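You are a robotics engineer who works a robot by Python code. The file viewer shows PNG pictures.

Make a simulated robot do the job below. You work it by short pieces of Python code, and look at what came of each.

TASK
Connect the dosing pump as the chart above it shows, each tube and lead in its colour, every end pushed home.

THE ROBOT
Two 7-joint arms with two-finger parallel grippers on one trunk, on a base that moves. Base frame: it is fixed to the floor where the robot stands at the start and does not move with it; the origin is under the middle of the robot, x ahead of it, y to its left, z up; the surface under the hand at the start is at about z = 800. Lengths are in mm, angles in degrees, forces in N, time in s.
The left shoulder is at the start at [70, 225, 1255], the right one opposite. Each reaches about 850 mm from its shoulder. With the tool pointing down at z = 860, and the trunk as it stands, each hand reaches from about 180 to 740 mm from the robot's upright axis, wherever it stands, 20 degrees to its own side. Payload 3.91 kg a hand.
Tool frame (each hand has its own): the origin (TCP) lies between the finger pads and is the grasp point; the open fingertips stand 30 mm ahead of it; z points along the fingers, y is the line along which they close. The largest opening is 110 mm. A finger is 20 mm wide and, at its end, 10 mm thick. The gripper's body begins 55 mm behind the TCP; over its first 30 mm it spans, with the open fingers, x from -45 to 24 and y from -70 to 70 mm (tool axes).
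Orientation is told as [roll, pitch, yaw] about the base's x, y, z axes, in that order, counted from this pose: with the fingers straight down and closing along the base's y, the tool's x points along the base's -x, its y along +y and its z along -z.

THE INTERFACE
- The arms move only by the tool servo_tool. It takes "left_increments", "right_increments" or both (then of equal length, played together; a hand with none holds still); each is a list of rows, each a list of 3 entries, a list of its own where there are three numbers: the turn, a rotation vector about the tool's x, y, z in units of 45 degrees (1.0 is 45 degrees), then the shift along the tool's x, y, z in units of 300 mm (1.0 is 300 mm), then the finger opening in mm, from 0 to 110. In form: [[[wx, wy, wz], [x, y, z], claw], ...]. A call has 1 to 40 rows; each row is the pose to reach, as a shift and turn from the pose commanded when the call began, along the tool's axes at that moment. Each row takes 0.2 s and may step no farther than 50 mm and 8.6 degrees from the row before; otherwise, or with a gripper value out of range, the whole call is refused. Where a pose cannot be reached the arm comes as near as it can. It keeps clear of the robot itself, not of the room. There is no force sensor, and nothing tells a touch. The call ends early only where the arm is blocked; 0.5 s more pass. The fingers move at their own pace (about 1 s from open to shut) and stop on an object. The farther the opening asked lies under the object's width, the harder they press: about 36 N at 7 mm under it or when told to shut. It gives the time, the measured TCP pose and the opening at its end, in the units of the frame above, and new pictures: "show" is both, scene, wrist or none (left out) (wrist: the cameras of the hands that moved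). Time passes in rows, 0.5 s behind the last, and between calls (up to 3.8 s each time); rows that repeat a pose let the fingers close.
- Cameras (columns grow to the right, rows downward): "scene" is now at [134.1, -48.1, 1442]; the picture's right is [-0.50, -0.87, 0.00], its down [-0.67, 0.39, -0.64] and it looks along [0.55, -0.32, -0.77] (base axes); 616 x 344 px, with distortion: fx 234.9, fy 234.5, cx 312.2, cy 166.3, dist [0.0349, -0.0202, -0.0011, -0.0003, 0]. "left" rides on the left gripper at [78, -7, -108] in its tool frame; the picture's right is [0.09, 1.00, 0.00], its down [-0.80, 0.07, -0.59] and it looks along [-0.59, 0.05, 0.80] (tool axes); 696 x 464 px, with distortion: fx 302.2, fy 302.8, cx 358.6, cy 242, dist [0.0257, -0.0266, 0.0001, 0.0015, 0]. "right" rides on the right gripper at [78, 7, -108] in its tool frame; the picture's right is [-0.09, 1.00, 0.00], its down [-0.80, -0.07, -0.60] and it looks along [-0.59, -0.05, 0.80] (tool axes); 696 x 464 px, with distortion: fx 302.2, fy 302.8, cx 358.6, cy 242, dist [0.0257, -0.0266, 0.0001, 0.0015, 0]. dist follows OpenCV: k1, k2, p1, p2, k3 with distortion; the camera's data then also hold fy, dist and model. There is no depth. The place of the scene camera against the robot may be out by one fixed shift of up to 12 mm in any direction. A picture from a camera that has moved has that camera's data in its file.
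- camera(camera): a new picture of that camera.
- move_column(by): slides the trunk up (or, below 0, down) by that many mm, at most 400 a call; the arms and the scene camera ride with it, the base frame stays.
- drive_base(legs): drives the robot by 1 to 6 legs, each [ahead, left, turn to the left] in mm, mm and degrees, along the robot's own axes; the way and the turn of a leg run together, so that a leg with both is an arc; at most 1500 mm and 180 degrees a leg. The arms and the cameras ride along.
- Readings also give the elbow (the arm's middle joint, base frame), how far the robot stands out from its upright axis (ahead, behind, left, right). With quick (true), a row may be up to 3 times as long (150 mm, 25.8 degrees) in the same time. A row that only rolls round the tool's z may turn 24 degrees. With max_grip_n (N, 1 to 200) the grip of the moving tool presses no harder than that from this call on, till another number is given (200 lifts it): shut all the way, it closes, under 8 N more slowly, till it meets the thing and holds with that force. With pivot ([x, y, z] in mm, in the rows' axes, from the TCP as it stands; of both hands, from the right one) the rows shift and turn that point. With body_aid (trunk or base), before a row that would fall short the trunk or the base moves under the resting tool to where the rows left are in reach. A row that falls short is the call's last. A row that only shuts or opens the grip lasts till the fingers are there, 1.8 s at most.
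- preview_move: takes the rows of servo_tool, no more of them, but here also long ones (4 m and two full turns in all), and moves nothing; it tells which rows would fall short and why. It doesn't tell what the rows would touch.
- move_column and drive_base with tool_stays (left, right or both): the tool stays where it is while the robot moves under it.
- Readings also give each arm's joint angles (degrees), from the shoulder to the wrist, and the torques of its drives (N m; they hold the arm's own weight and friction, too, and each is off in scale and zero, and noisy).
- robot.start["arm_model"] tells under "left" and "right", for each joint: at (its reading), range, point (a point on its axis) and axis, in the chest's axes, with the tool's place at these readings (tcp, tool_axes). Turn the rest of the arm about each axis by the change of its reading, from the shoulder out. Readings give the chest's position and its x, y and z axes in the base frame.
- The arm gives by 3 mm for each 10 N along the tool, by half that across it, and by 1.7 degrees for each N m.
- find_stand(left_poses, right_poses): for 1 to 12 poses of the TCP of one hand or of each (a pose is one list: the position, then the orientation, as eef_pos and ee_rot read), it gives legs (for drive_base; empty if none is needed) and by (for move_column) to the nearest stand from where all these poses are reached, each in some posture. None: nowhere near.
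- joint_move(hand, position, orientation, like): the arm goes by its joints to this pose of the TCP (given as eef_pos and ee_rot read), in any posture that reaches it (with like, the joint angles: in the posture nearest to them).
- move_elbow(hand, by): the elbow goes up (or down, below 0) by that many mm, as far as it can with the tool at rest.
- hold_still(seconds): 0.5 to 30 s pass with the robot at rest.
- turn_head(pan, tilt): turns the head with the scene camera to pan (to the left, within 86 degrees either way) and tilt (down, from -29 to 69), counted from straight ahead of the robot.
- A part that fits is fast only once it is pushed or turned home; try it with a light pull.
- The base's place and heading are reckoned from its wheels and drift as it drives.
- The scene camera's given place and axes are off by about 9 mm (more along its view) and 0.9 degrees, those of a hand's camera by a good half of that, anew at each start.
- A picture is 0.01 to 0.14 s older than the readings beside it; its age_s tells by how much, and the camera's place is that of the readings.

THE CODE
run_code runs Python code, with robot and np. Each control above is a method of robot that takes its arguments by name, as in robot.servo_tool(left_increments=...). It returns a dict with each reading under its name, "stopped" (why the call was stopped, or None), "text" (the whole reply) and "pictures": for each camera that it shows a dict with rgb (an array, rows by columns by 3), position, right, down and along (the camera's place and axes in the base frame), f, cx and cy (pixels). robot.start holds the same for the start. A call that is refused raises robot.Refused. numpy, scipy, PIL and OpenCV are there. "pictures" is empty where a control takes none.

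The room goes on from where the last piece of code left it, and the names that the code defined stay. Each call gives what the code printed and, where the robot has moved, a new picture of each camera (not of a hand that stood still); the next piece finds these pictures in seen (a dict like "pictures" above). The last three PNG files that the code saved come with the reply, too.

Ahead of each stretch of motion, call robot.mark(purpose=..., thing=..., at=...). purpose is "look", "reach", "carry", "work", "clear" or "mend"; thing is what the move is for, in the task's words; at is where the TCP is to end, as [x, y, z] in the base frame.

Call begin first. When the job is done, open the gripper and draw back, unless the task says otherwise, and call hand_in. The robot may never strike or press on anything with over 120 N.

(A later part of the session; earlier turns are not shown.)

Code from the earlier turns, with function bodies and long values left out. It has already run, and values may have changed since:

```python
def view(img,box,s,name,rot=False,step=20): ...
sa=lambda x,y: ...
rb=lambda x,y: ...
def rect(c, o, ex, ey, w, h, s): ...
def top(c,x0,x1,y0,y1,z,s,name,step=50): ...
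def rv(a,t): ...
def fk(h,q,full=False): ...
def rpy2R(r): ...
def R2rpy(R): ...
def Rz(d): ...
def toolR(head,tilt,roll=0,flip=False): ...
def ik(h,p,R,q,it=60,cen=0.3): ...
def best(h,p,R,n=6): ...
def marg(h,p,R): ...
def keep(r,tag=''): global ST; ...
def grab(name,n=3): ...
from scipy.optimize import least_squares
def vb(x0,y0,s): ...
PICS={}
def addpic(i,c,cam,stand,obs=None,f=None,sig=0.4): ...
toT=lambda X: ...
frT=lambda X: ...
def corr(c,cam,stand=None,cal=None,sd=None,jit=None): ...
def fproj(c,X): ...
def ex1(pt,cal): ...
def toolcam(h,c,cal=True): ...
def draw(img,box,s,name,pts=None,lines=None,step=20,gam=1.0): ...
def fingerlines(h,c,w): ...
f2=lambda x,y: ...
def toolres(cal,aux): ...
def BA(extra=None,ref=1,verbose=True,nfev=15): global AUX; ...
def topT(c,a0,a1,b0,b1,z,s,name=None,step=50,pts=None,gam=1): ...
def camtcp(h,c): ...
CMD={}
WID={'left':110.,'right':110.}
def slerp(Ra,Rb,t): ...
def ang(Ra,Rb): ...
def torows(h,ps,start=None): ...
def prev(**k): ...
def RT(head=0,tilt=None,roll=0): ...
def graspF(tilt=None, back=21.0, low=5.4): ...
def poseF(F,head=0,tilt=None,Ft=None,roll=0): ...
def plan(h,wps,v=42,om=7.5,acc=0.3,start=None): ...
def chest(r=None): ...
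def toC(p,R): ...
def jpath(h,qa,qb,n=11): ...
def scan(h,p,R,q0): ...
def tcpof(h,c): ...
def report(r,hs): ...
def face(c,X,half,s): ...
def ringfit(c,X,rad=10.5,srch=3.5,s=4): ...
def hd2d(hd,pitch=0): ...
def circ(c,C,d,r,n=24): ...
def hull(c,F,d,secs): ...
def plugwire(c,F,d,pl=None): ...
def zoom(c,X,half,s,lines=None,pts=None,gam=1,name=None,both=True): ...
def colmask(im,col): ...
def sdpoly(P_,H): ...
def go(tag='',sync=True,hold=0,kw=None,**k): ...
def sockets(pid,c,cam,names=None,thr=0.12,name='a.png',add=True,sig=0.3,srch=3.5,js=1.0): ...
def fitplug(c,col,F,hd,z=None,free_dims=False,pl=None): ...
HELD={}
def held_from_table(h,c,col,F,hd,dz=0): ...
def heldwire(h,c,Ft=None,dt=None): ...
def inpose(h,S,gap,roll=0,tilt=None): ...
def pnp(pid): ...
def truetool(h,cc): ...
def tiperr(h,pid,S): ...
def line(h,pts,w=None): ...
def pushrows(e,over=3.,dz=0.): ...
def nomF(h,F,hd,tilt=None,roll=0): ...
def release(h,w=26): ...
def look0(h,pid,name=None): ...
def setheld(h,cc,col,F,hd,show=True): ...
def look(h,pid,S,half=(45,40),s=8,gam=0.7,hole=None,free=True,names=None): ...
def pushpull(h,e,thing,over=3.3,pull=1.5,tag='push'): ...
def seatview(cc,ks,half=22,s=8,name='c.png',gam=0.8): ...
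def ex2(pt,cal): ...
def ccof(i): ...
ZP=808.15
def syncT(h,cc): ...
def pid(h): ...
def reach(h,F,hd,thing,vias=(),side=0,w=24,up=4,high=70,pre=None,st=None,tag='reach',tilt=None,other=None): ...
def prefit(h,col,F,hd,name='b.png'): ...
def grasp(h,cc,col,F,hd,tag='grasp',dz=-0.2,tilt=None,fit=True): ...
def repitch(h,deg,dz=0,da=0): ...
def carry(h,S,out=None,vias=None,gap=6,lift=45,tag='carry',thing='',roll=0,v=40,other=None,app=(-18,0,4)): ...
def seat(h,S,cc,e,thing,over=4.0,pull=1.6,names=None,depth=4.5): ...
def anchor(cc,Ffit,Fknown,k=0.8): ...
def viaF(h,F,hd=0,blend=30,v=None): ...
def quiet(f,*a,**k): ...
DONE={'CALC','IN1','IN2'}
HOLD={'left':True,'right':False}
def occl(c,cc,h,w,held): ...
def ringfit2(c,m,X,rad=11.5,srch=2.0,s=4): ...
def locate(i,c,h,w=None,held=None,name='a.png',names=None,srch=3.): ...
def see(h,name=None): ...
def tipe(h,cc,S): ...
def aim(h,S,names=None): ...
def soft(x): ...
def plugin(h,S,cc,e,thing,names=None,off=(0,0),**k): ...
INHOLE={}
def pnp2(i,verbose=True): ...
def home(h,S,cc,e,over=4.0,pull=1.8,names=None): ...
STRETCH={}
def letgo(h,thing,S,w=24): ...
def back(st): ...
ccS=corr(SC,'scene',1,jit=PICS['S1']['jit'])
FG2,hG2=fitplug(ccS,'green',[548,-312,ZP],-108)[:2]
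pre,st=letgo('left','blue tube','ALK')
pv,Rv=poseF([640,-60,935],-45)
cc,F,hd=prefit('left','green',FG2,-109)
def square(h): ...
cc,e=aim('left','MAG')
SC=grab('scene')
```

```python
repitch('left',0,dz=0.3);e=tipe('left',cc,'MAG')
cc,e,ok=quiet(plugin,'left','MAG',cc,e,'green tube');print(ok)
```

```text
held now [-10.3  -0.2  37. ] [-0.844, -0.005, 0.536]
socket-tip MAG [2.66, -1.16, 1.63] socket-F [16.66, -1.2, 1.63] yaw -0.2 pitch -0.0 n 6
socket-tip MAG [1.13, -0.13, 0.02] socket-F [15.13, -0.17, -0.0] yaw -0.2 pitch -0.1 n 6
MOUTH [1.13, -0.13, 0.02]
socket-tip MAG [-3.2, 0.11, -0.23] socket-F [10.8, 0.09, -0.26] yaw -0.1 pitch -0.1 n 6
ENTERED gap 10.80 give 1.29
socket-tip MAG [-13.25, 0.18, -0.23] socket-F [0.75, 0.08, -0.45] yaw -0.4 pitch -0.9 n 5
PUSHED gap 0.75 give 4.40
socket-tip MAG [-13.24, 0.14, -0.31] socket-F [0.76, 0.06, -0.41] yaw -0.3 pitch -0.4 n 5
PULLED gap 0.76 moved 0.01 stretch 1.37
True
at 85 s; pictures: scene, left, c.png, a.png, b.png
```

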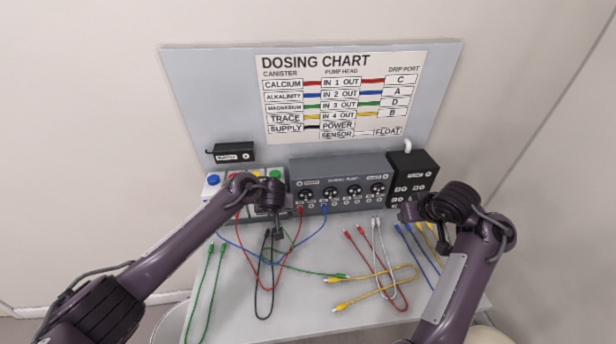

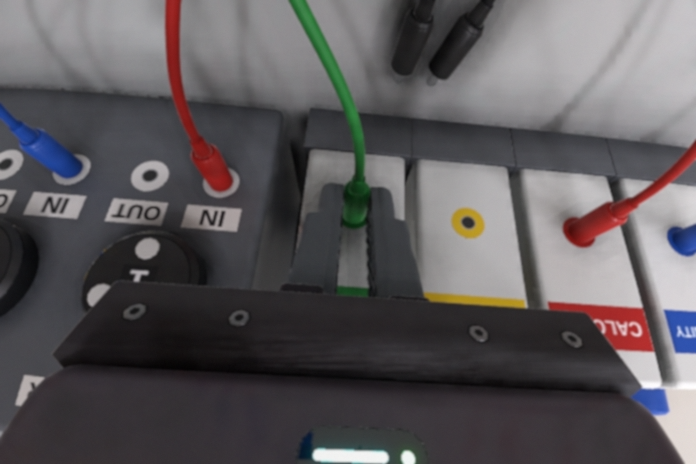

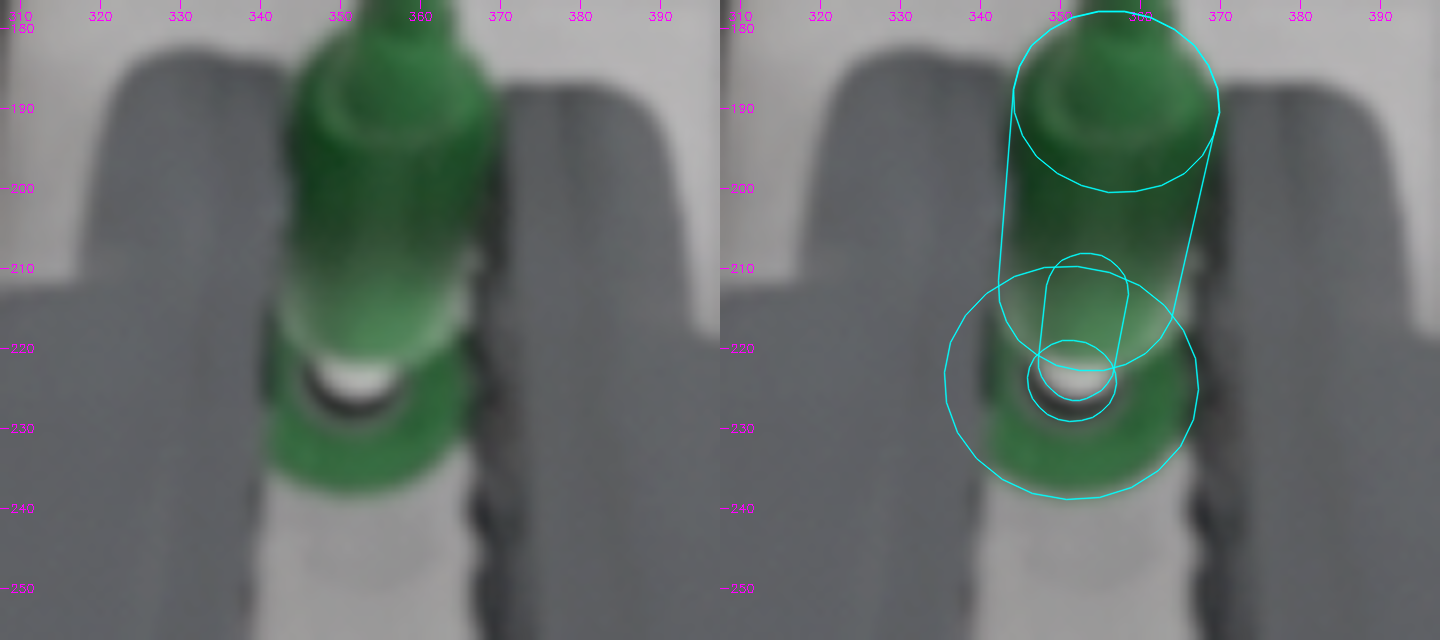

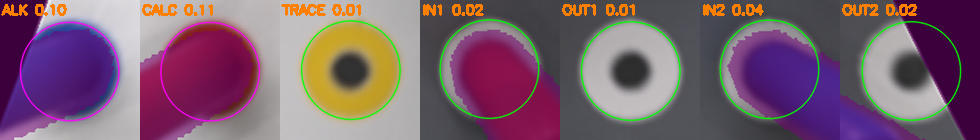

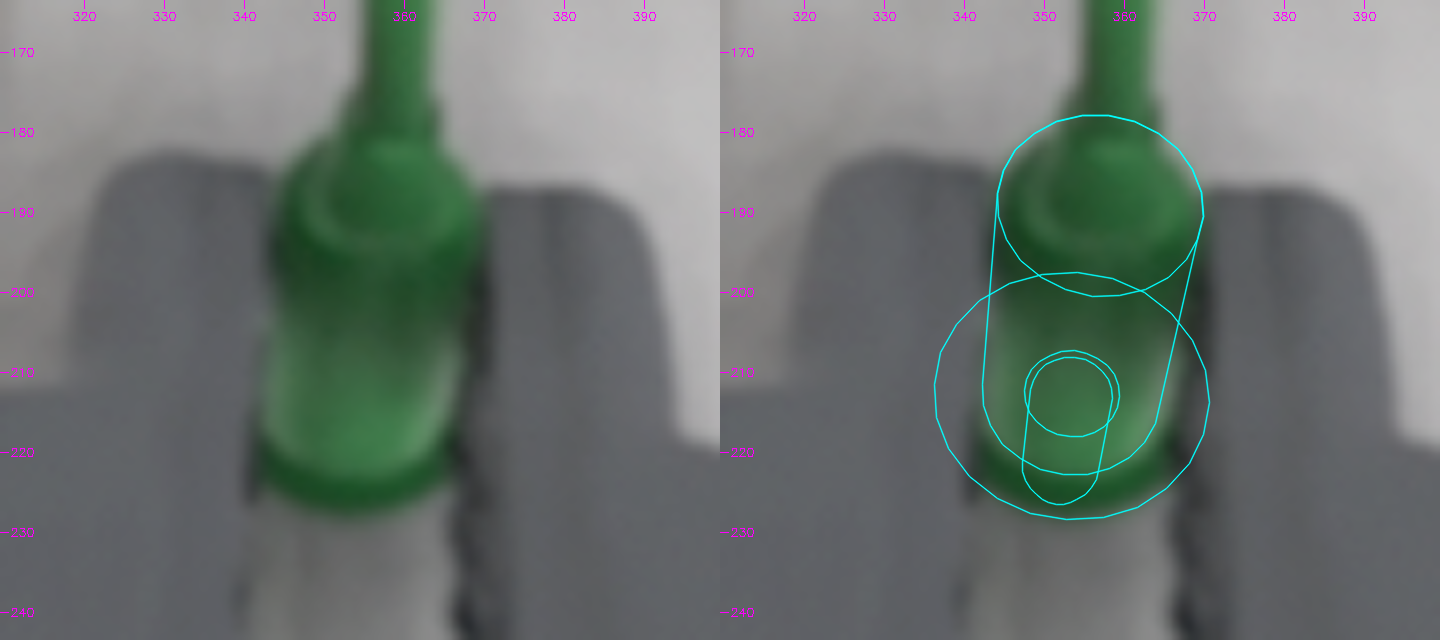

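```python
_cm=colmask
def colmask(im,col):
    if col=='black': return 255-im.astype('f4').mean(2)
    if col=='white': return im.astype('f4').mean(2)
    return _cm(im,col)
c34=ccof('L34');lines=[];KF=[]
for F,hd in(([697,-72,ZP],-15),([699,-89,ZP],-3)):
    o=fitplug(c34,'black',F,hd,free_dims=True);print(o);o=fitplug(c34,'black',F,hd);print(o);KF.append(o[:2]);lines+=plugwire(c34,frT(o[0]),hd2d(o[1]))
zoom(c34,frT([690,-80,ZP]),(60,55),6,lines,name='a.png',gam=0.6)
topT(c34,640,730,-140,-30,ZP,8,'b.png',step=10,gam=0.7)
cW=ccof('L33');zoom(cW,frT([700,-440,ZP]),(45,25),8,None,name='c.png')
cW=ccof('R10');zoom(cW,frT([700,-440,ZP]),(45,45),8,None,name='c.png',both=False);
```

```text
(array([699.2, -79.5, 808.1]), -27.7, 0.254, array([ 9.1, 25.8]))
(array([698.6, -78.1, 808.1]), -26.8, 0.455, array([ 6.1, 25. ]))
(array([698.1, -87.9, 808.1]), -1.9, 0.218, array([ 9.6, 21.2]))
(array([700.5, -91.1, 808.1]), -6.8, 0.341, array([ 6.1, 25. ]))
at 85 s; pictures: a.png, b.png, c.png
```

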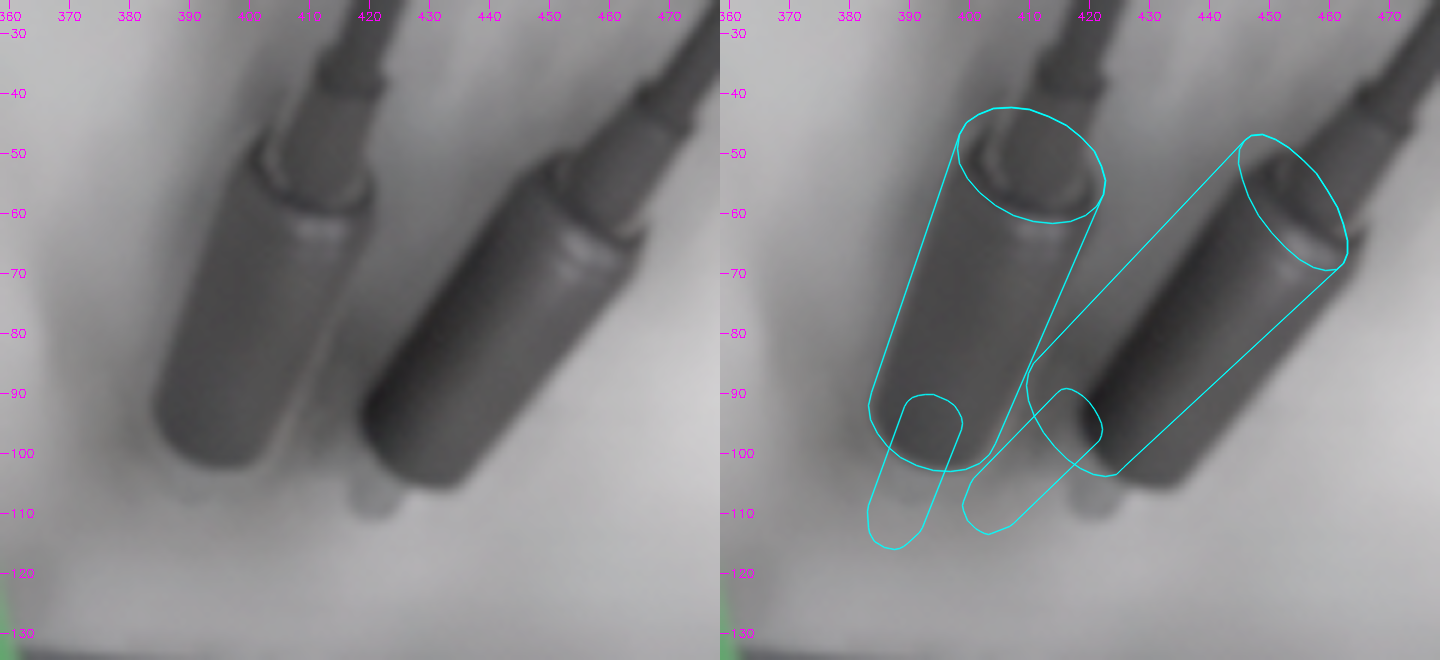

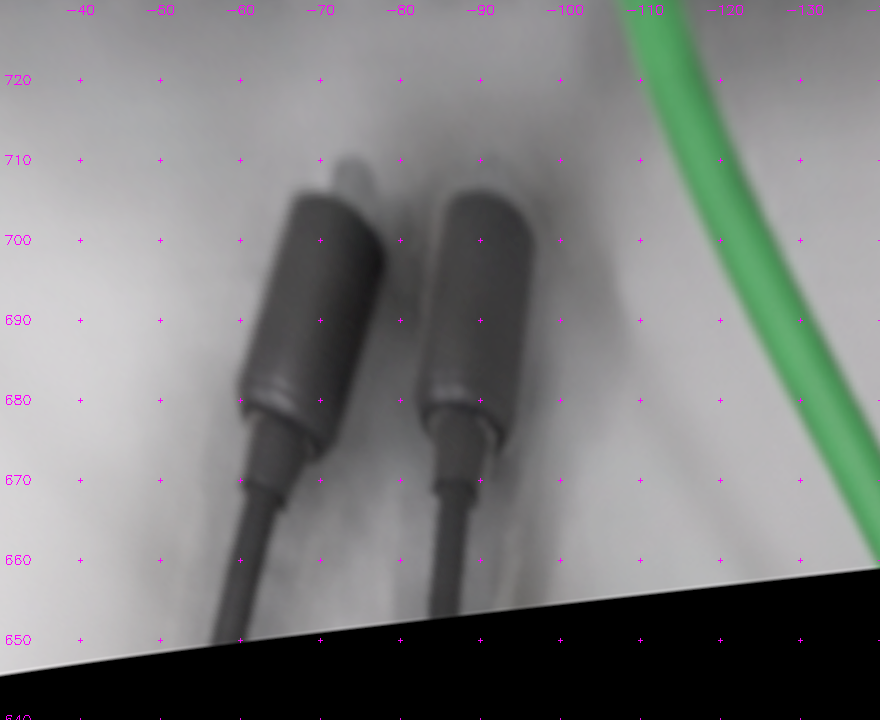

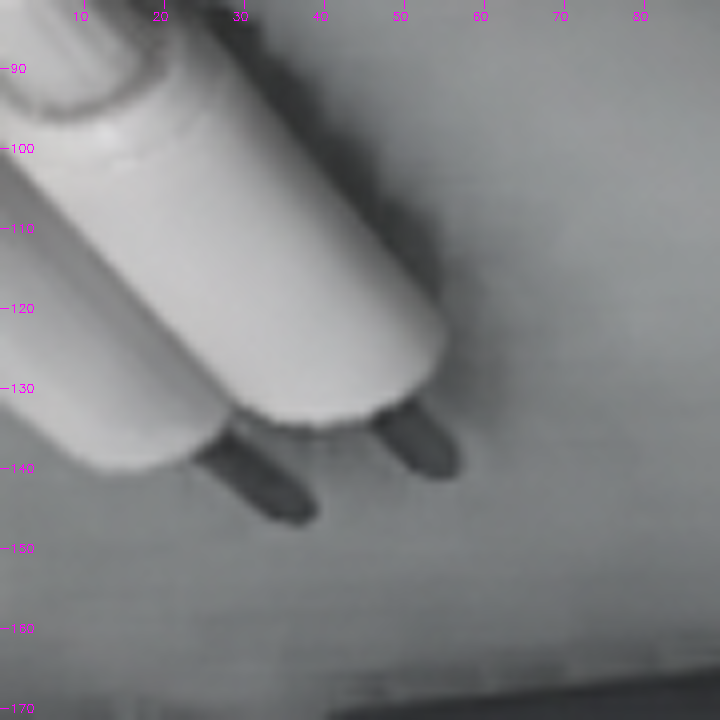

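```python
from scipy.ndimage import map_coordinates,gaussian_filter
PLT=dict(r=6.1,L=25.,rt=2.8,Lt=14.)
PLK=dict(r=5.6,L=24.5,rt=2.7,Lt=10.)
PLW=dict(r=5.6,L=24.5,rt=1.7,Lt=14.)
def outline(c,F,d,pl):
    v=F-c['position'];v/=np.linalg.norm(v);s=np.cross(d,v);s/=np.linalg.norm(s);u=np.cross(s,d)
    if u@(-v)<0: u=-u
    X=[];N=[]
    for sg in(1,-1):
        for t in np.linspace(2,pl['L']-3,7): X.append(F-d*t+s*sg*pl['r']);N.append(s*sg)
    fr=u if d@v>0 else -u
    for a in np.radians(np.linspace(-60,60,9)):
        n=fr*np.cos(a)+s*np.sin(a);X.append(F+n*(pl['r']-.15));N.append(n+d*.5)
    X=np.array(X);N=np.array(N);U=fproj(c,X);V=fproj(c,X+N*.2)-U
    return U,V/np.linalg.norm(V,axis=1)[:,None]
def fitedge(c,F,hd,pl,pol=1,free=False,rng_=2.5):
    G=gaussian_filter(c['rgb'].astype('f4').mean(2),.5);x=np.array([F[0],F[1],hd,pl['r']],float);z=F[2]
    ol=lambda y:outline(c,frT([y[0],y[1],z]),hd2d(y[2]),dict(pl,r=y[3] if free else pl['r']))
    for it in range(4):
        U,V=ol(x);ts=np.arange(-rng_,rng_+.01,.1)
        S_=np.array([map_coordinates(G,[(U+V*t)[:,1],(U+V*t)[:,0]],order=3,mode='nearest') for t in ts]);g=np.gradient(S_,axis=0)*pol
        k=g.argmax(0);T=U+V*ts[k][:,None];w=np.sqrt(np.clip(g.max(0)/np.median(g.max(0)),0,1.5))
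        o=least_squares(lambda y:np.r_[((ol(y)[0]-T)*V).sum(1)*w,(y[3]-pl['r'])*.01],x,loss='cauchy',f_scale=.5);x=o.x
    return np.array([x[0],x[1],z]),round(float(x[2]),1),round(float(np.median(np.abs(o.fun))),2),round(float(x[3]),2)
for i in('L34','L38'):
    if i in PICS:
        for F,hd in(([700.3,-72,ZP-.4],-15),([700.5,-90.3,ZP-.4],-5.5)): print(i,fitedge(ccof(i),F,hd,PLK,free=True))
for i in('R4','R3','R2','L14'):
    for F,hd in(([701.5,-75,ZP-.4],-12),([701,-92,ZP-.4],-3)): print(i,fitedge(ccof(i),F,hd,PLK,free=True))
print('tube',fitedge(ccof('R5'),[661,-324.7,ZP],21,PLT,free=True),fitplug(ccof('R5'),'red',[661,-324.7,ZP],21))
lines=[];KF=[]
for F,hd in(([700.3,-72,ZP-.4],-15),([700.5,-90.3,ZP-.4],-5.5)):
    o=fitedge(c34,F,hd,PLK);KF.append(o[:2]);lines+=plugwire(c34,frT(o[0]),hd2d(o[1]),PLK)
zoom(c34,frT([690,-80,ZP]),(60,55),6,lines,name='a.png',gam=0.6)
c4=ccof('R4');lines=[]
for F,hd in(([701.5,-75,ZP-.4],-12),([701,-92,ZP-.4],-3)):
    o=fitedge(c4,F,hd,PLK);lines+=plugwire(c4,frT(o[0]),hd2d(o[1]),PLK)
zoom(c4,frT([690,-80,ZP]),(60,40),6,lines,name='b.png',gam=0.6);print(KF)
```

```text
L34 (array([700.6, -72.3, 807.8]), -16.6, 0.09, 6.14)
L34 (array([701.1, -91. , 807.8]), -6.9, 0.17, 5.92)
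L38 (array([700.7, -72.3, 807.8]), -16.4, 0.08, 6.15)
L38 (array([701.2, -91.1, 807.8]), -8.3, 0.12, 5.97)
R4 (array([698.8, -75.7, 807.8]), -11.3, 0.14, 6.29)
R4 (array([700.1, -92.5, 807.8]), -3.0, 0.13, 6.14)
R3 (array([699.8, -74.9, 807.8]), -10.6, 0.17, 6.3)
R3 (array([700.6, -92. , 807.8]), -3.3, 0.21, 6.17)
R2 (array([700.9, -74.7, 807.8]), -11.1, 0.2, 6.42)
R2 (array([701.9, -91.7, 807.8]), -2.0, 0.17, 6.04)
L14 (array([701.7, -74. , 807.8]), -10.3, 0.09, 6.04)
L14 (array([701.6, -91.4, 807.8]), -0.7, 0.09, 6.01)
tube (array([ 660.2, -324. ,  808.1]), 20.4, 0.12, 6.08) (array([ 660.5, -323.9,  808.1]), 20.9, 0.053, array([ 6.1, 25. ]))
[(array([701.1, -72.2, 807.8]), -14.2), (array([701.4, -91. , 807.8]), -6.0)]
at 85 s; pictures: a.png, b.png
```

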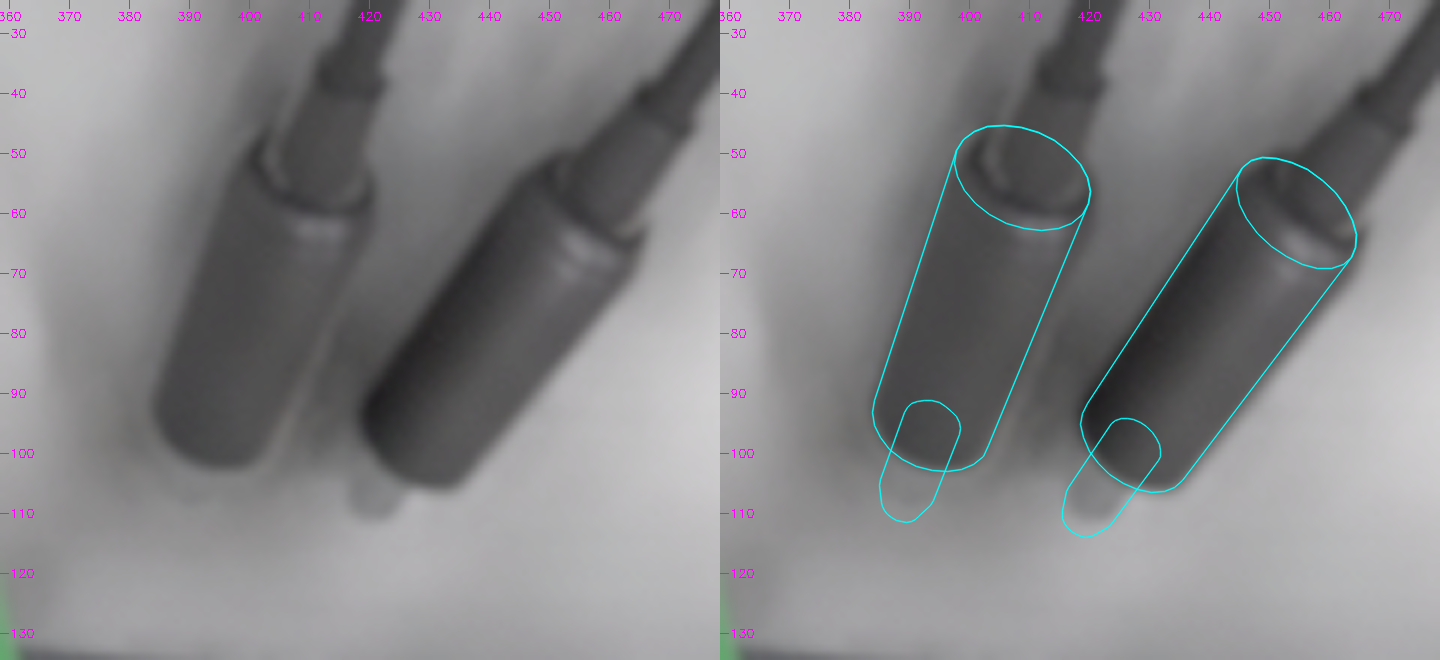

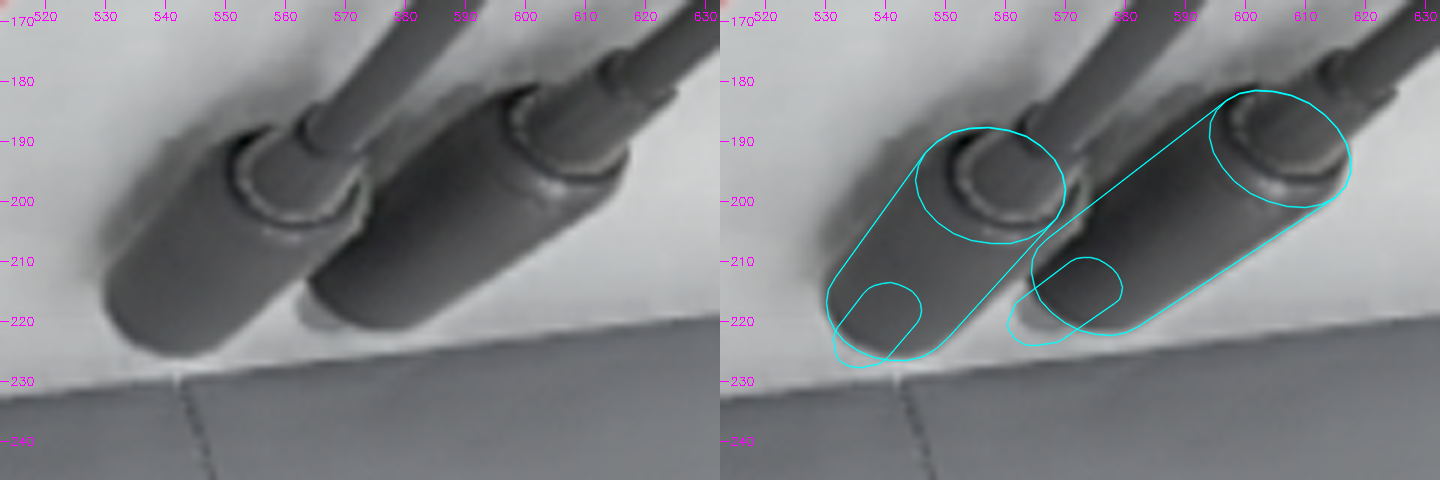

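```python
PLK=dict(r=6.1,L=25.,rt=2.7,Lt=9.);PLW=dict(r=6.1,L=25.,rt=1.75,Lt=14.)
pre,st=letgo('left','green tube','MAG')
pk,Rk=poseF([660,75,925],-8)
psL=pre+plan('left',[back(st),(st[0]+frT([-40,40,50]),st[1],24,30),(pk,Rk,24)],start=st)
FK2=np.array([700.7,-91,ZP]);hK2=-6.
ccR=see('right');syncT('right',ccR)
pg,Rg=poseF(FK2,hK2);pb=pg-hd2d(hK2)*26
wait=[(CMD['right'][0],CMD['right'][1],24)]*5
psR=wait+plan('right',[(pb+frT([-10,-110,105]),Rg,16,50),(pb+frT([0,0,85]),Rg,13,25),(pb+[0,0,16],Rg,13,0,22)])
robot.mark(purpose="reach",thing="black lead",at=pg.tolist())
r=go('preK2',sync=False,left=psL,right=psR)
cc=see('right');o=fitedge(cc,FK2,hK2,PLK);print(o)
topT(cc,620,740,-150,-20,ZP,6,'b.png',step=10,gam=0.7)
ccL=see('left');syncT('left',ccL);seatview(ccL,['ALK','CALC'],22,8)
print(fitedge(ccL,FK2,hK2,PLK),fitedge(ccL,[700.5,-72.3,ZP],-16,PLK))
```

```text
pnp R12 shift [1.94, 0.93, 1.24] rot [0.02, -0.06, -0.06] {'IN1': 0.44, 'OUT1': 0.19, 'IN2': 0.57, 'OUT2': 0.09, 'IN3': 0.04, 'OUT3': 0.04, 'OUT4': 0.05, 'B': 0.08, 'C': 0.09, 'D': 0.07, 'FLOAT': 0.32}
R12 true-cmd [0.96, -0.08, -0.98]
preK2 rows 20
stopped None t 91.1 chest z 1254.1
left tcpT [633.   80.2 951.1] act-cmd [1.19, 1.27, 0.75] rot [-0.34, 0.33, -0.02] read-cam [ 0.6 -1.3 -1.7] w 23.3 q [39, 42, -34, 98, -73, -46, 102]
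right tcpT [645.2 -87.9 852. ] act-cmd [-1.35, -2.55, 2.48] rot [-0.24, 0.26, 0.07] read-cam [ 0.2  1.8 -1.5] w 13.8 q [40, 2, -56, 68, -22, -73, 81]
  | left joints allow a turn about the tool's z of: [290.0, -240.0]
  | right joints allow a turn about the tool's z of: [110.0, -360.0]
code51:32: RuntimeWarning: invalid value encountered in divide
  e=f-pr[k]*(1-t)[:,None]-pr[k+1]*t[:,None];mu=(f*w[:,None]).sum(0)/w.sum()
code51:36: RuntimeWarning: invalid value encountered in scalar divide
  g=np.linalg.norm(np.diff(pr,axis=0),axis=1)[15:22]**2;return float((g*(np.arange(15,22)+.5)/2).sum()/g.sum())
pnp R13 shift [0.76, 2.31, 0.11] rot [-0.01, -0.02, 0.01] {'IN1': 0.48, 'OUT1': 0.33, 'IN2': 0.47, 'OUT2': 0.18, 'IN3': 0.07, 'OUT3': 0.09, 'IN4': 0.07}
R13 true-cmd [-0.57, -0.23, 2.63]
(array([699.6, -91. , 808.1]), -6.3, 0.12, 6.1)
pnp L39 shift [0.67, -1.21, 0.03] rot [0.12, -0.04, -0.06] {'ALK': 0.1, 'TRACE': 0.04, 'POWER': 0.04}
L39 true-cmd [1.88, 0.05, 0.84]
(array([700.7, -89.6, 808.1]), -2.3, 0.12, 6.1) (array([700.2, -71.2, 808.1]), -16.5, 0.11, 6.1)
at 91 s; pictures: scene, right, left, b.png, c.png
```

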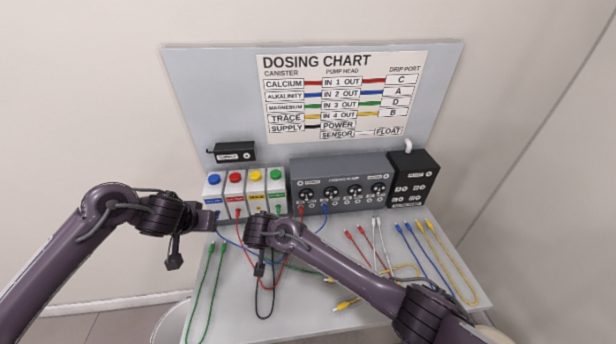

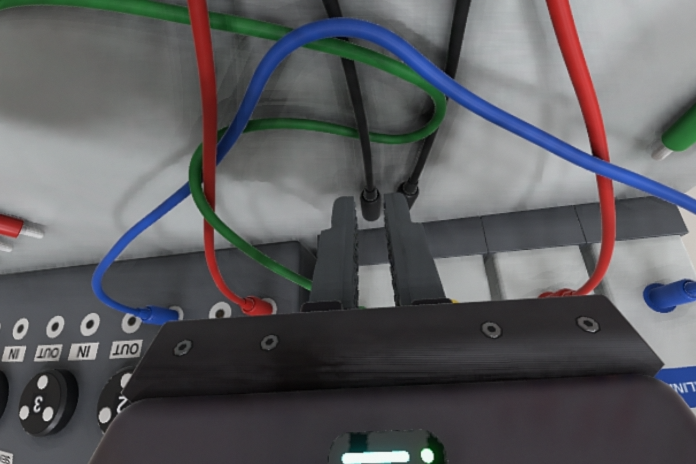

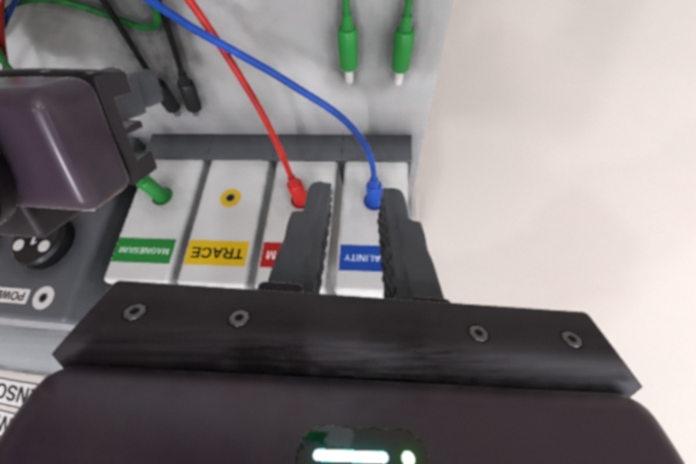

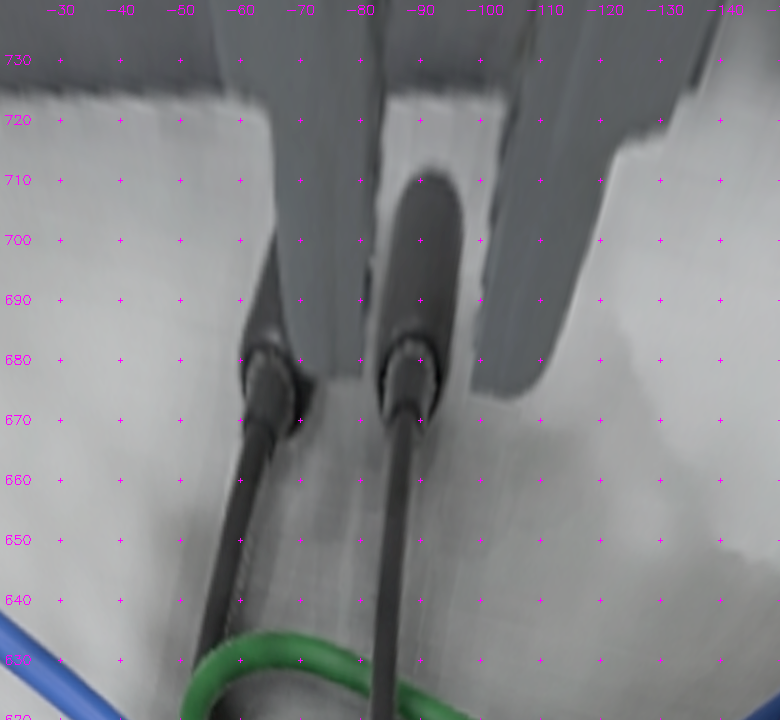

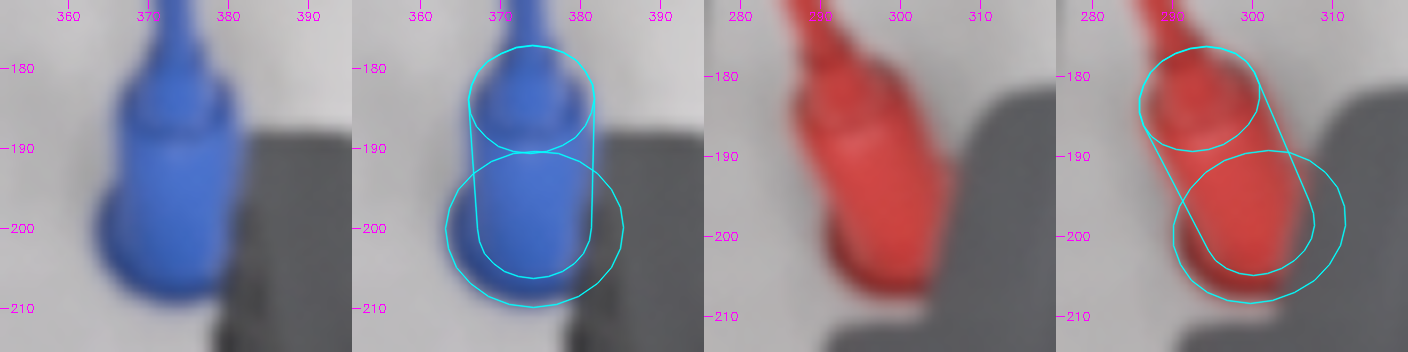

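```python
syncT('right',cc);FK2=np.array([700.2,-91,ZP]);hK2=-6.
pg,Rg=poseF(FK2,hK2);pb=pg-hd2d(hK2)*26+[0,0,-0.4]
ps=plan('right',[(pb+[0,0,8],Rg,13,4,15),(pb,Rg,13,0,8)]);ps+=[(pb,Rg,13),(pb,Rg,46)]
r=go('sweep',sync=False,right=ps)
cc=see('right');o=fitedge(cc,FK2,hK2,PLK);print(o)
ccL=see('left');topT(ccL,620,740,-150,-20,ZP,6,'b.png',step=10,gam=0.7)
```

```text
sweep rows 5
stopped None t 92.8 chest z 1254.1
right tcpT [645.6 -87.5 831.2] act-cmd [-0.52, -2.18, -1.88] rot [0.1, 0.19, 0.03] read-cam [0.9 0.7 0.6] w 45.9 q [40, 2, -58, 66, -20, -70, 81]
  | right joints allow a turn about the tool's z of: [100.0, -360.0]
pnp R14 shift [0.56, 1.9, 0.83] rot [0.08, -0.04, -0.04] {'ALK': 0.03, 'OUT2': 0.05, 'IN3': 0.05, 'OUT3': 0.03, 'IN4': 0.03}
R14 true-cmd [0.16, -0.29, -0.98]
(array([700.6, -91. , 808.1]), -6.2, 0.26, 6.1)
pnp L40 shift [0.77, -1.2, -0.04] rot [0.12, -0.04, -0.05] {'ALK': 0.1, 'TRACE': 0.03, 'POWER': 0.03}
L40 true-cmd [0.0, -0.0, 0.04]
at 93 s; pictures: scene, right, b.png
```

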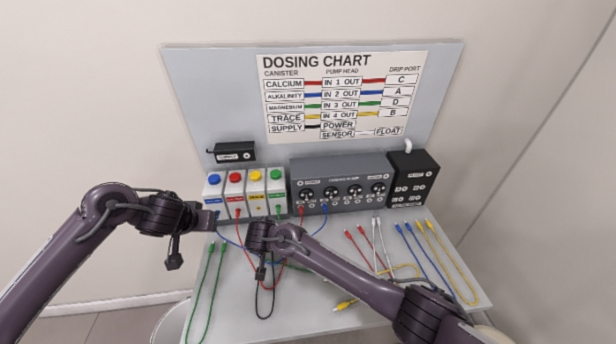

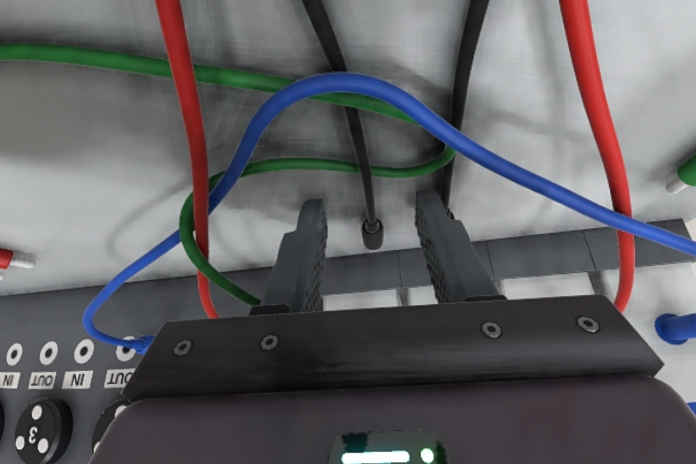

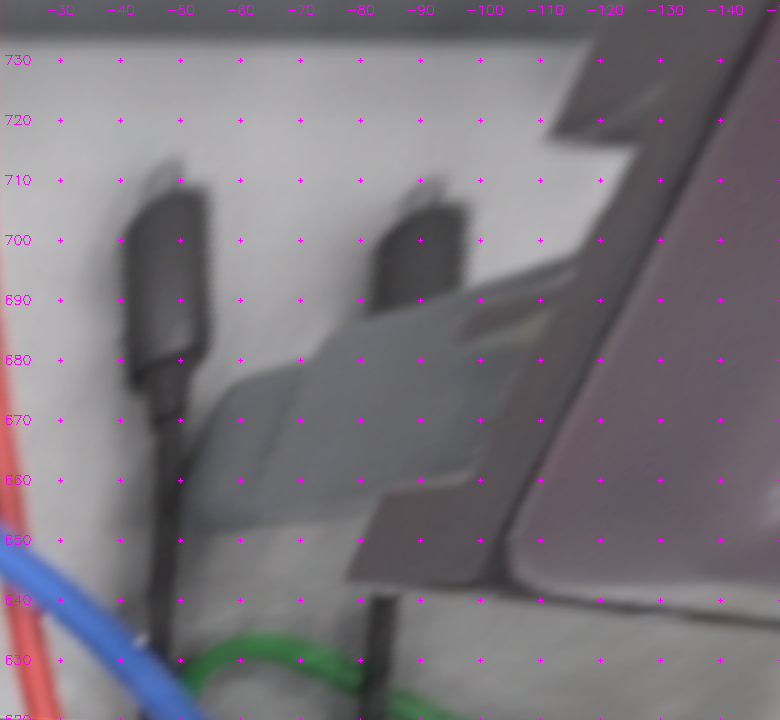

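```python
def slidegrasp(h,cc,F,hd,w=22,dz=-0.2):
    syncT(h,cc);pg,Rg=poseF([F[0],F[1],ZP],hd);pg=pg+[0,0,dz];p0=CMD[h][0]
    ps=[(p0+(pg-p0)*t+[0,0,z],Rg,ww) for t,z,ww in((0.04,1,w+4),(0.12,1.2,w),(.3,1.2,w),(.55,1,w),(.8,.6,w),(.95,.2,w),(1,0,w),(1,0,2))]
    r=go('grasp',sync=False,hold=1,**{h:ps});return see(h)
def setheld2(h,cc,F,hd,pl,pol=1):
    o=fitedge(cc,[F[0],F[1],ZP],hd,pl,pol);p,R=truetool(h,cc);HELD[h]=((frT(o[0])-p)@R,hd2d(o[1])@R);HOLD[h]=True
    print('held',o,'Ft',HELD[h][0],'dt',np.round(HELD[h][1],3).tolist())
PL=PLK
cc=slidegrasp('right',cc,[700.4,-91],-6.1)
p,R=truetool('right',cc);HELD['right']=((frT([700.4,-91,ZP])-p)@R,hd2d(-6.1)@R);HOLD['right']=True;print(HELD['right']);square('right')
zoom(cc,frT([692,-91,ZP]),(45,40),8,heldwire('right',cc),name='b.png',gam=0.5);
```

```text
grasp rows 9
stopped None t 95.3 chest z 1254.1
right tcpT [672.6 -88.8 831.9] act-cmd [0.49, -0.78, -1.35] rot [0.02, 0.33, 0.13] read-cam [1.3 0.9 0.7] w 11.1 q [44, -1, -57, 58, -19, -67, 79]
  | right joints allow a turn about the tool's z of: [90.0, -350.0]
pnp R15 shift [0.38, 1.44, 0.93] rot [-0.02, -0.04, 0.02] {'IN2': 0.21, 'OUT2': 0.12, 'IN3': 0.05, 'OUT3': 0.04}
R15 true-cmd [0.91, 0.68, -0.32]
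(array([-10.4,  -0.8,  35.6]), array([-0.9, -0. ,  0.5]))
at 95 s; pictures: scene, right, b.png
```

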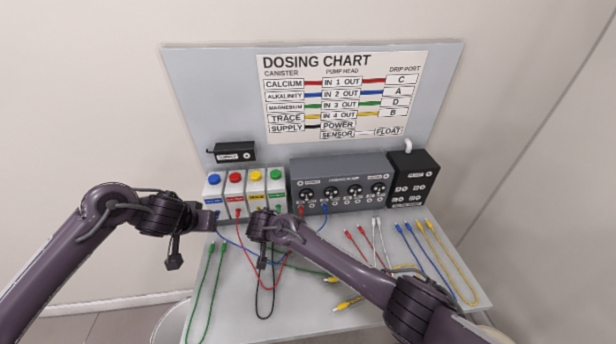

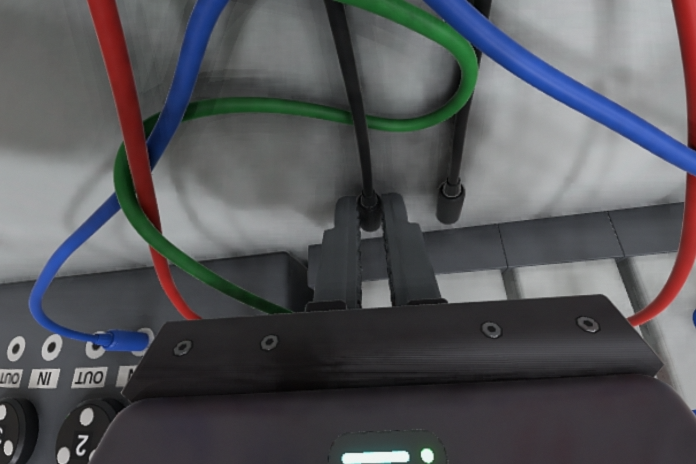

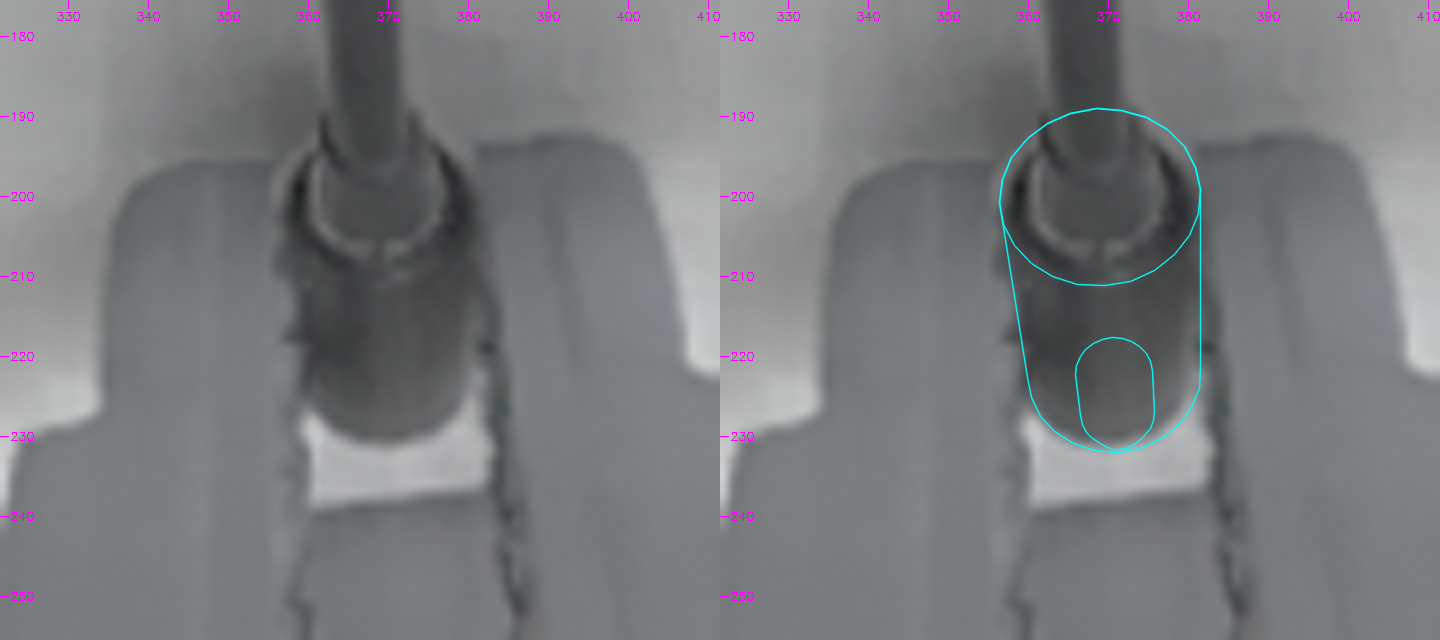

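```python
repitch('right',-1.1);Ft,dt=HELD['right'];dt=dt+[0,-0.008,0];HELD['right']=(Ft+[0,-0.3,0],dt/np.linalg.norm(dt));syncT('right',cc)
def viaF(h,F,hd=0,blend=30,v=None,roll=0):
    Ft,dt=HELD[h];R=RT(hd,np.degrees(np.arctan2(dt[2],-dt[0])),roll);w=(frT(F)-R@Ft,R,2,blend);return w+(v,) if v else w
hold=viaF('right',[672,-160,893],-4,roll=35)
psR=plan('right',[viaF('right',[688,-90,850],-6,20,25),viaF('right',[676,-110,890],-5,20,roll=10),hold])
pg,Rg=poseF([725,-45,ZP],0)
psL=[(CMD['left'][0],CMD['left'][1],24)]*len(psR)+plan('left',[(pg+[0,0,85],Rg,24,25),(pg,Rg,24)])
print(prev(right=psR+[psR[-1]]*(len(psL)-len(psR)),left=psL)['text'])
robot.mark(purpose="carry",thing="black lead",at=hold[0].tolist())
r=go('holdK2',sync=False,right=psR)
ccL=see('left');topT(ccL,620,750,-130,10,ZP,6,'b.png',step=10,gam=0.7)
```

```text
held now [-10.2   0.   36. ] [-0.84, 0.0, 0.542]
every row is in reach
holdK2 rows 9
stopped None t 97.5 chest z 1255.4
right tcpT [ 640.4 -173.7  911. ] act-cmd [-2.63, -1.73, -2.5] rot [-0.09, -0.01, -0.16] read-cam [2.4 0.8 0.6] w 11.1 q [18, 9, -18, 93, -44, -50, 82]
  | right joints allow a turn about the tool's z of: [50.0, -340.0]
pnp L41 shift [1.41, -0.75, -0.12] rot [0.02, 0.02, -0.17] {'ALK': 0.4, 'TRACE': 0.05, 'MAG': 0.69, 'IN1': 0.6, 'OUT1': 0.58, 'POWER': 0.27}
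L41 true-cmd [0.71, -0.16, 0.15]
at 98 s; pictures: scene, right, b.png
```

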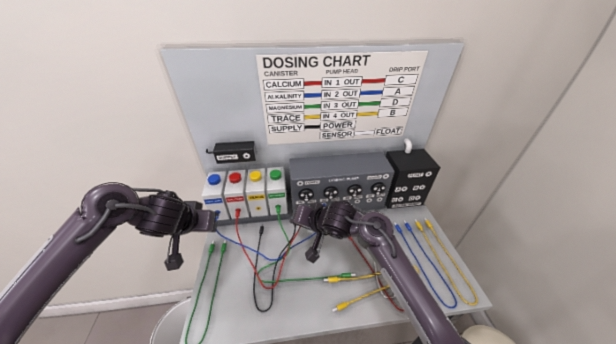

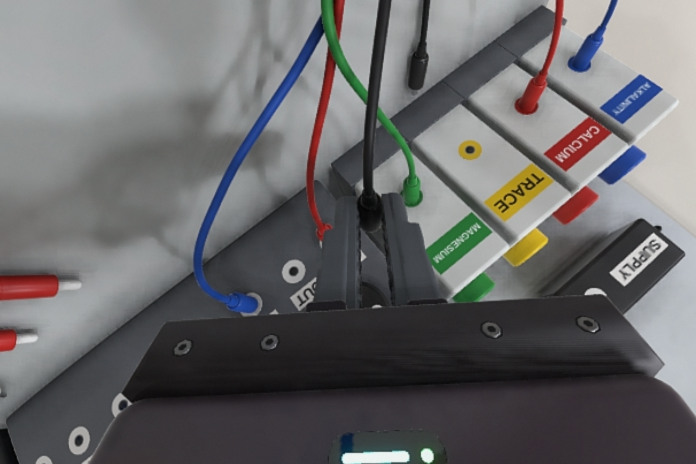

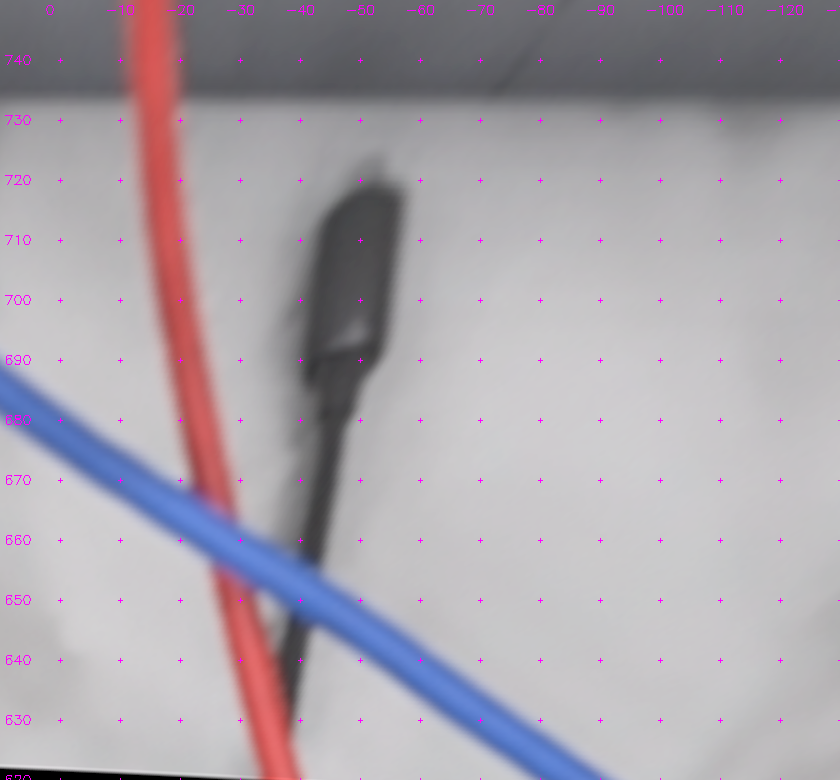

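```python
o=fitedge(ccL,[714,-50.5,ZP],-10,PLK);print(o);FK1,hK1=o[:2];syncT('left',ccL)
r=reach('left',FK1,hK1,'black lead',high=85,up=5)
def prefit2(h,F,hd,pl,pol=1):
    cc=see(h);o=fitedge(cc,[F[0],F[1],ZP],hd,pl,pol,rng_=5);o=fitedge(cc,o[0],o[1],pl,pol);print('plug',o)
    zoom(cc,frT(o[0])-hd2d(o[1])*8,(50,45),7,plugwire(cc,frT(o[0]),hd2d(o[1]),pl),name='b.png',gam=0.6)
    return cc,o[0],o[1]
cc,F,hd=prefit2('left',FK1,hK1,PLK)
```

```text
(array([713.3, -49.9, 808.1]), -7.3, 0.1, 6.1)
reach rows 9
stopped None t 99.9 chest z 1255.2
left tcpT [683.  -46.7 840.1] act-cmd [-2.13, -0.44, 1.58] rot [-0.36, 0.15, -0.2] read-cam [ 0.1 -2.  -2.1] w 23.3 q [45, 23, -56, 74, -42, -49, 86]
  | left joints allow a turn about the tool's z of: [330.0, -180.0]
pnp L42 shift [-0.51, -0.33, -1.28] rot [0.07, 0.03, -0.04] {'OUT1': 0.3, 'IN2': 0.11}
L42 true-cmd [-2.67, -0.79, 0.21]
plug (array([712.6, -49.5, 808.1]), -7.5, 0.18, 6.1)
at 100 s; pictures: scene, left, b.png
```

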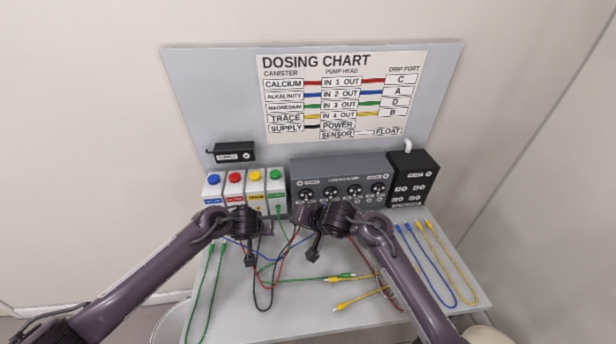

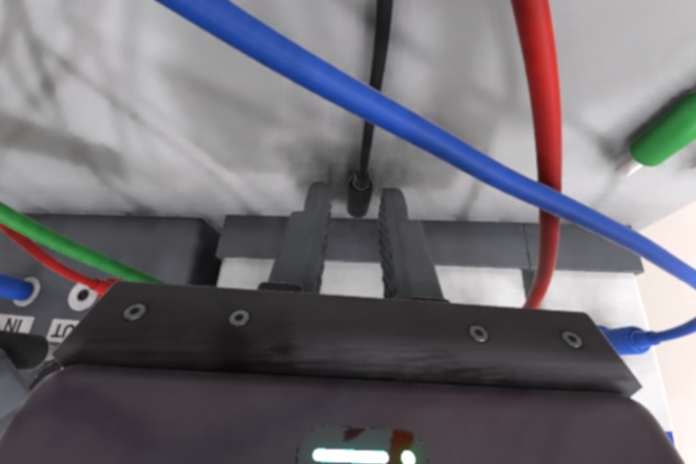

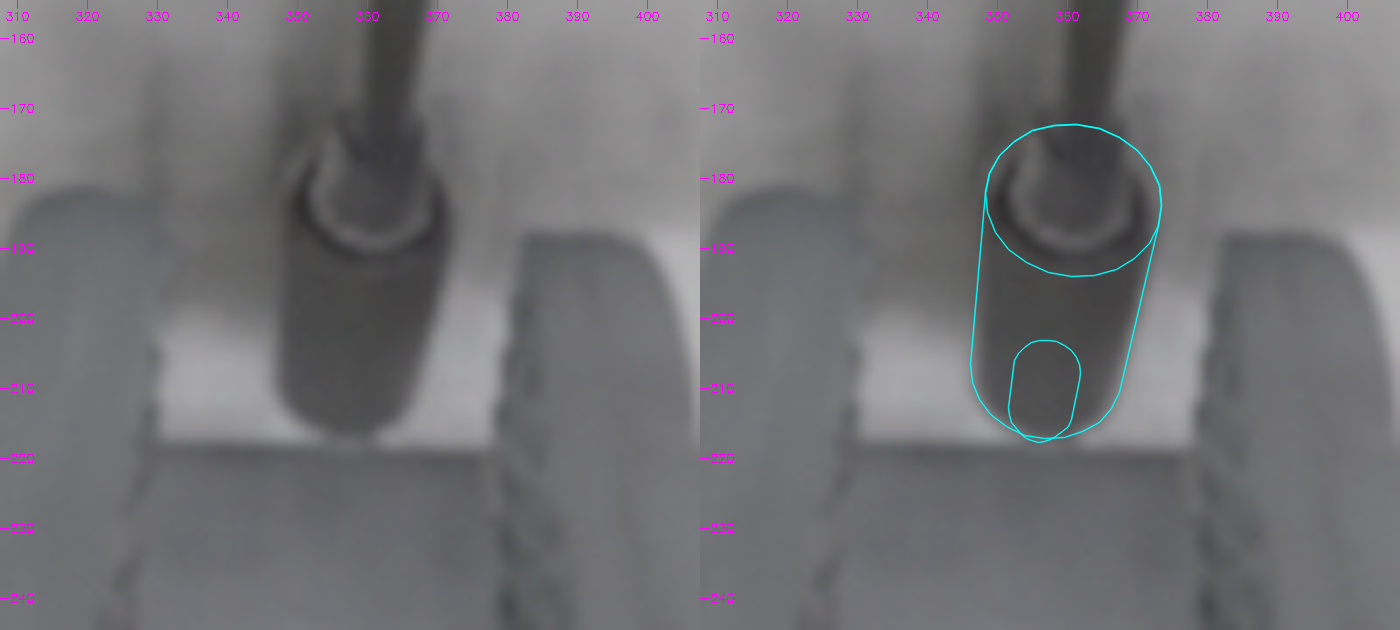

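```python
def heldfrom(h,cc,F,hd):
    p,R=truetool(h,cc);HELD[h]=((frT([F[0],F[1],ZP])-p)@R,hd2d(hd)@R);HOLD[h]=True;square(h);print(HELD[h][0],np.round(HELD[h][1],3).tolist())
    zoom(cc,frT([F[0],F[1],ZP])-hd2d(hd)*8,(45,40),8,heldwire(h,cc),name='b.png',gam=0.5)
F=np.array([712.9,-49.6,ZP])
cc=grasp('left',cc,'black',F,-7.4,fit=False);heldfrom('left',cc,F,-7.4)
```

```text
grasp rows 4
stopped None t 101.4 chest z 1255.2
left tcpT [684.1 -45.2 833.9] act-cmd [-0.58, 0.76, 0.65] rot [-0.21, 0.3, -0.12] read-cam [ 0.2 -2.1 -0.9] w 11.4 q [45, 23, -56, 72, -41, -49, 85]
  | left joints allow a turn about the tool's z of: [330.0, -180.0]
pnp L43 shift [0.22, 0.14, -0.1] rot [0.01, -0.0, 0.01] {'OUT1': 0.19, 'IN2': 0.05}
L43 true-cmd [-0.36, 0.92, 0.55]
[-11.1  -0.2  37. ] [-0.851, -0.005, 0.526]
at 101 s; pictures: scene, left, b.png
```

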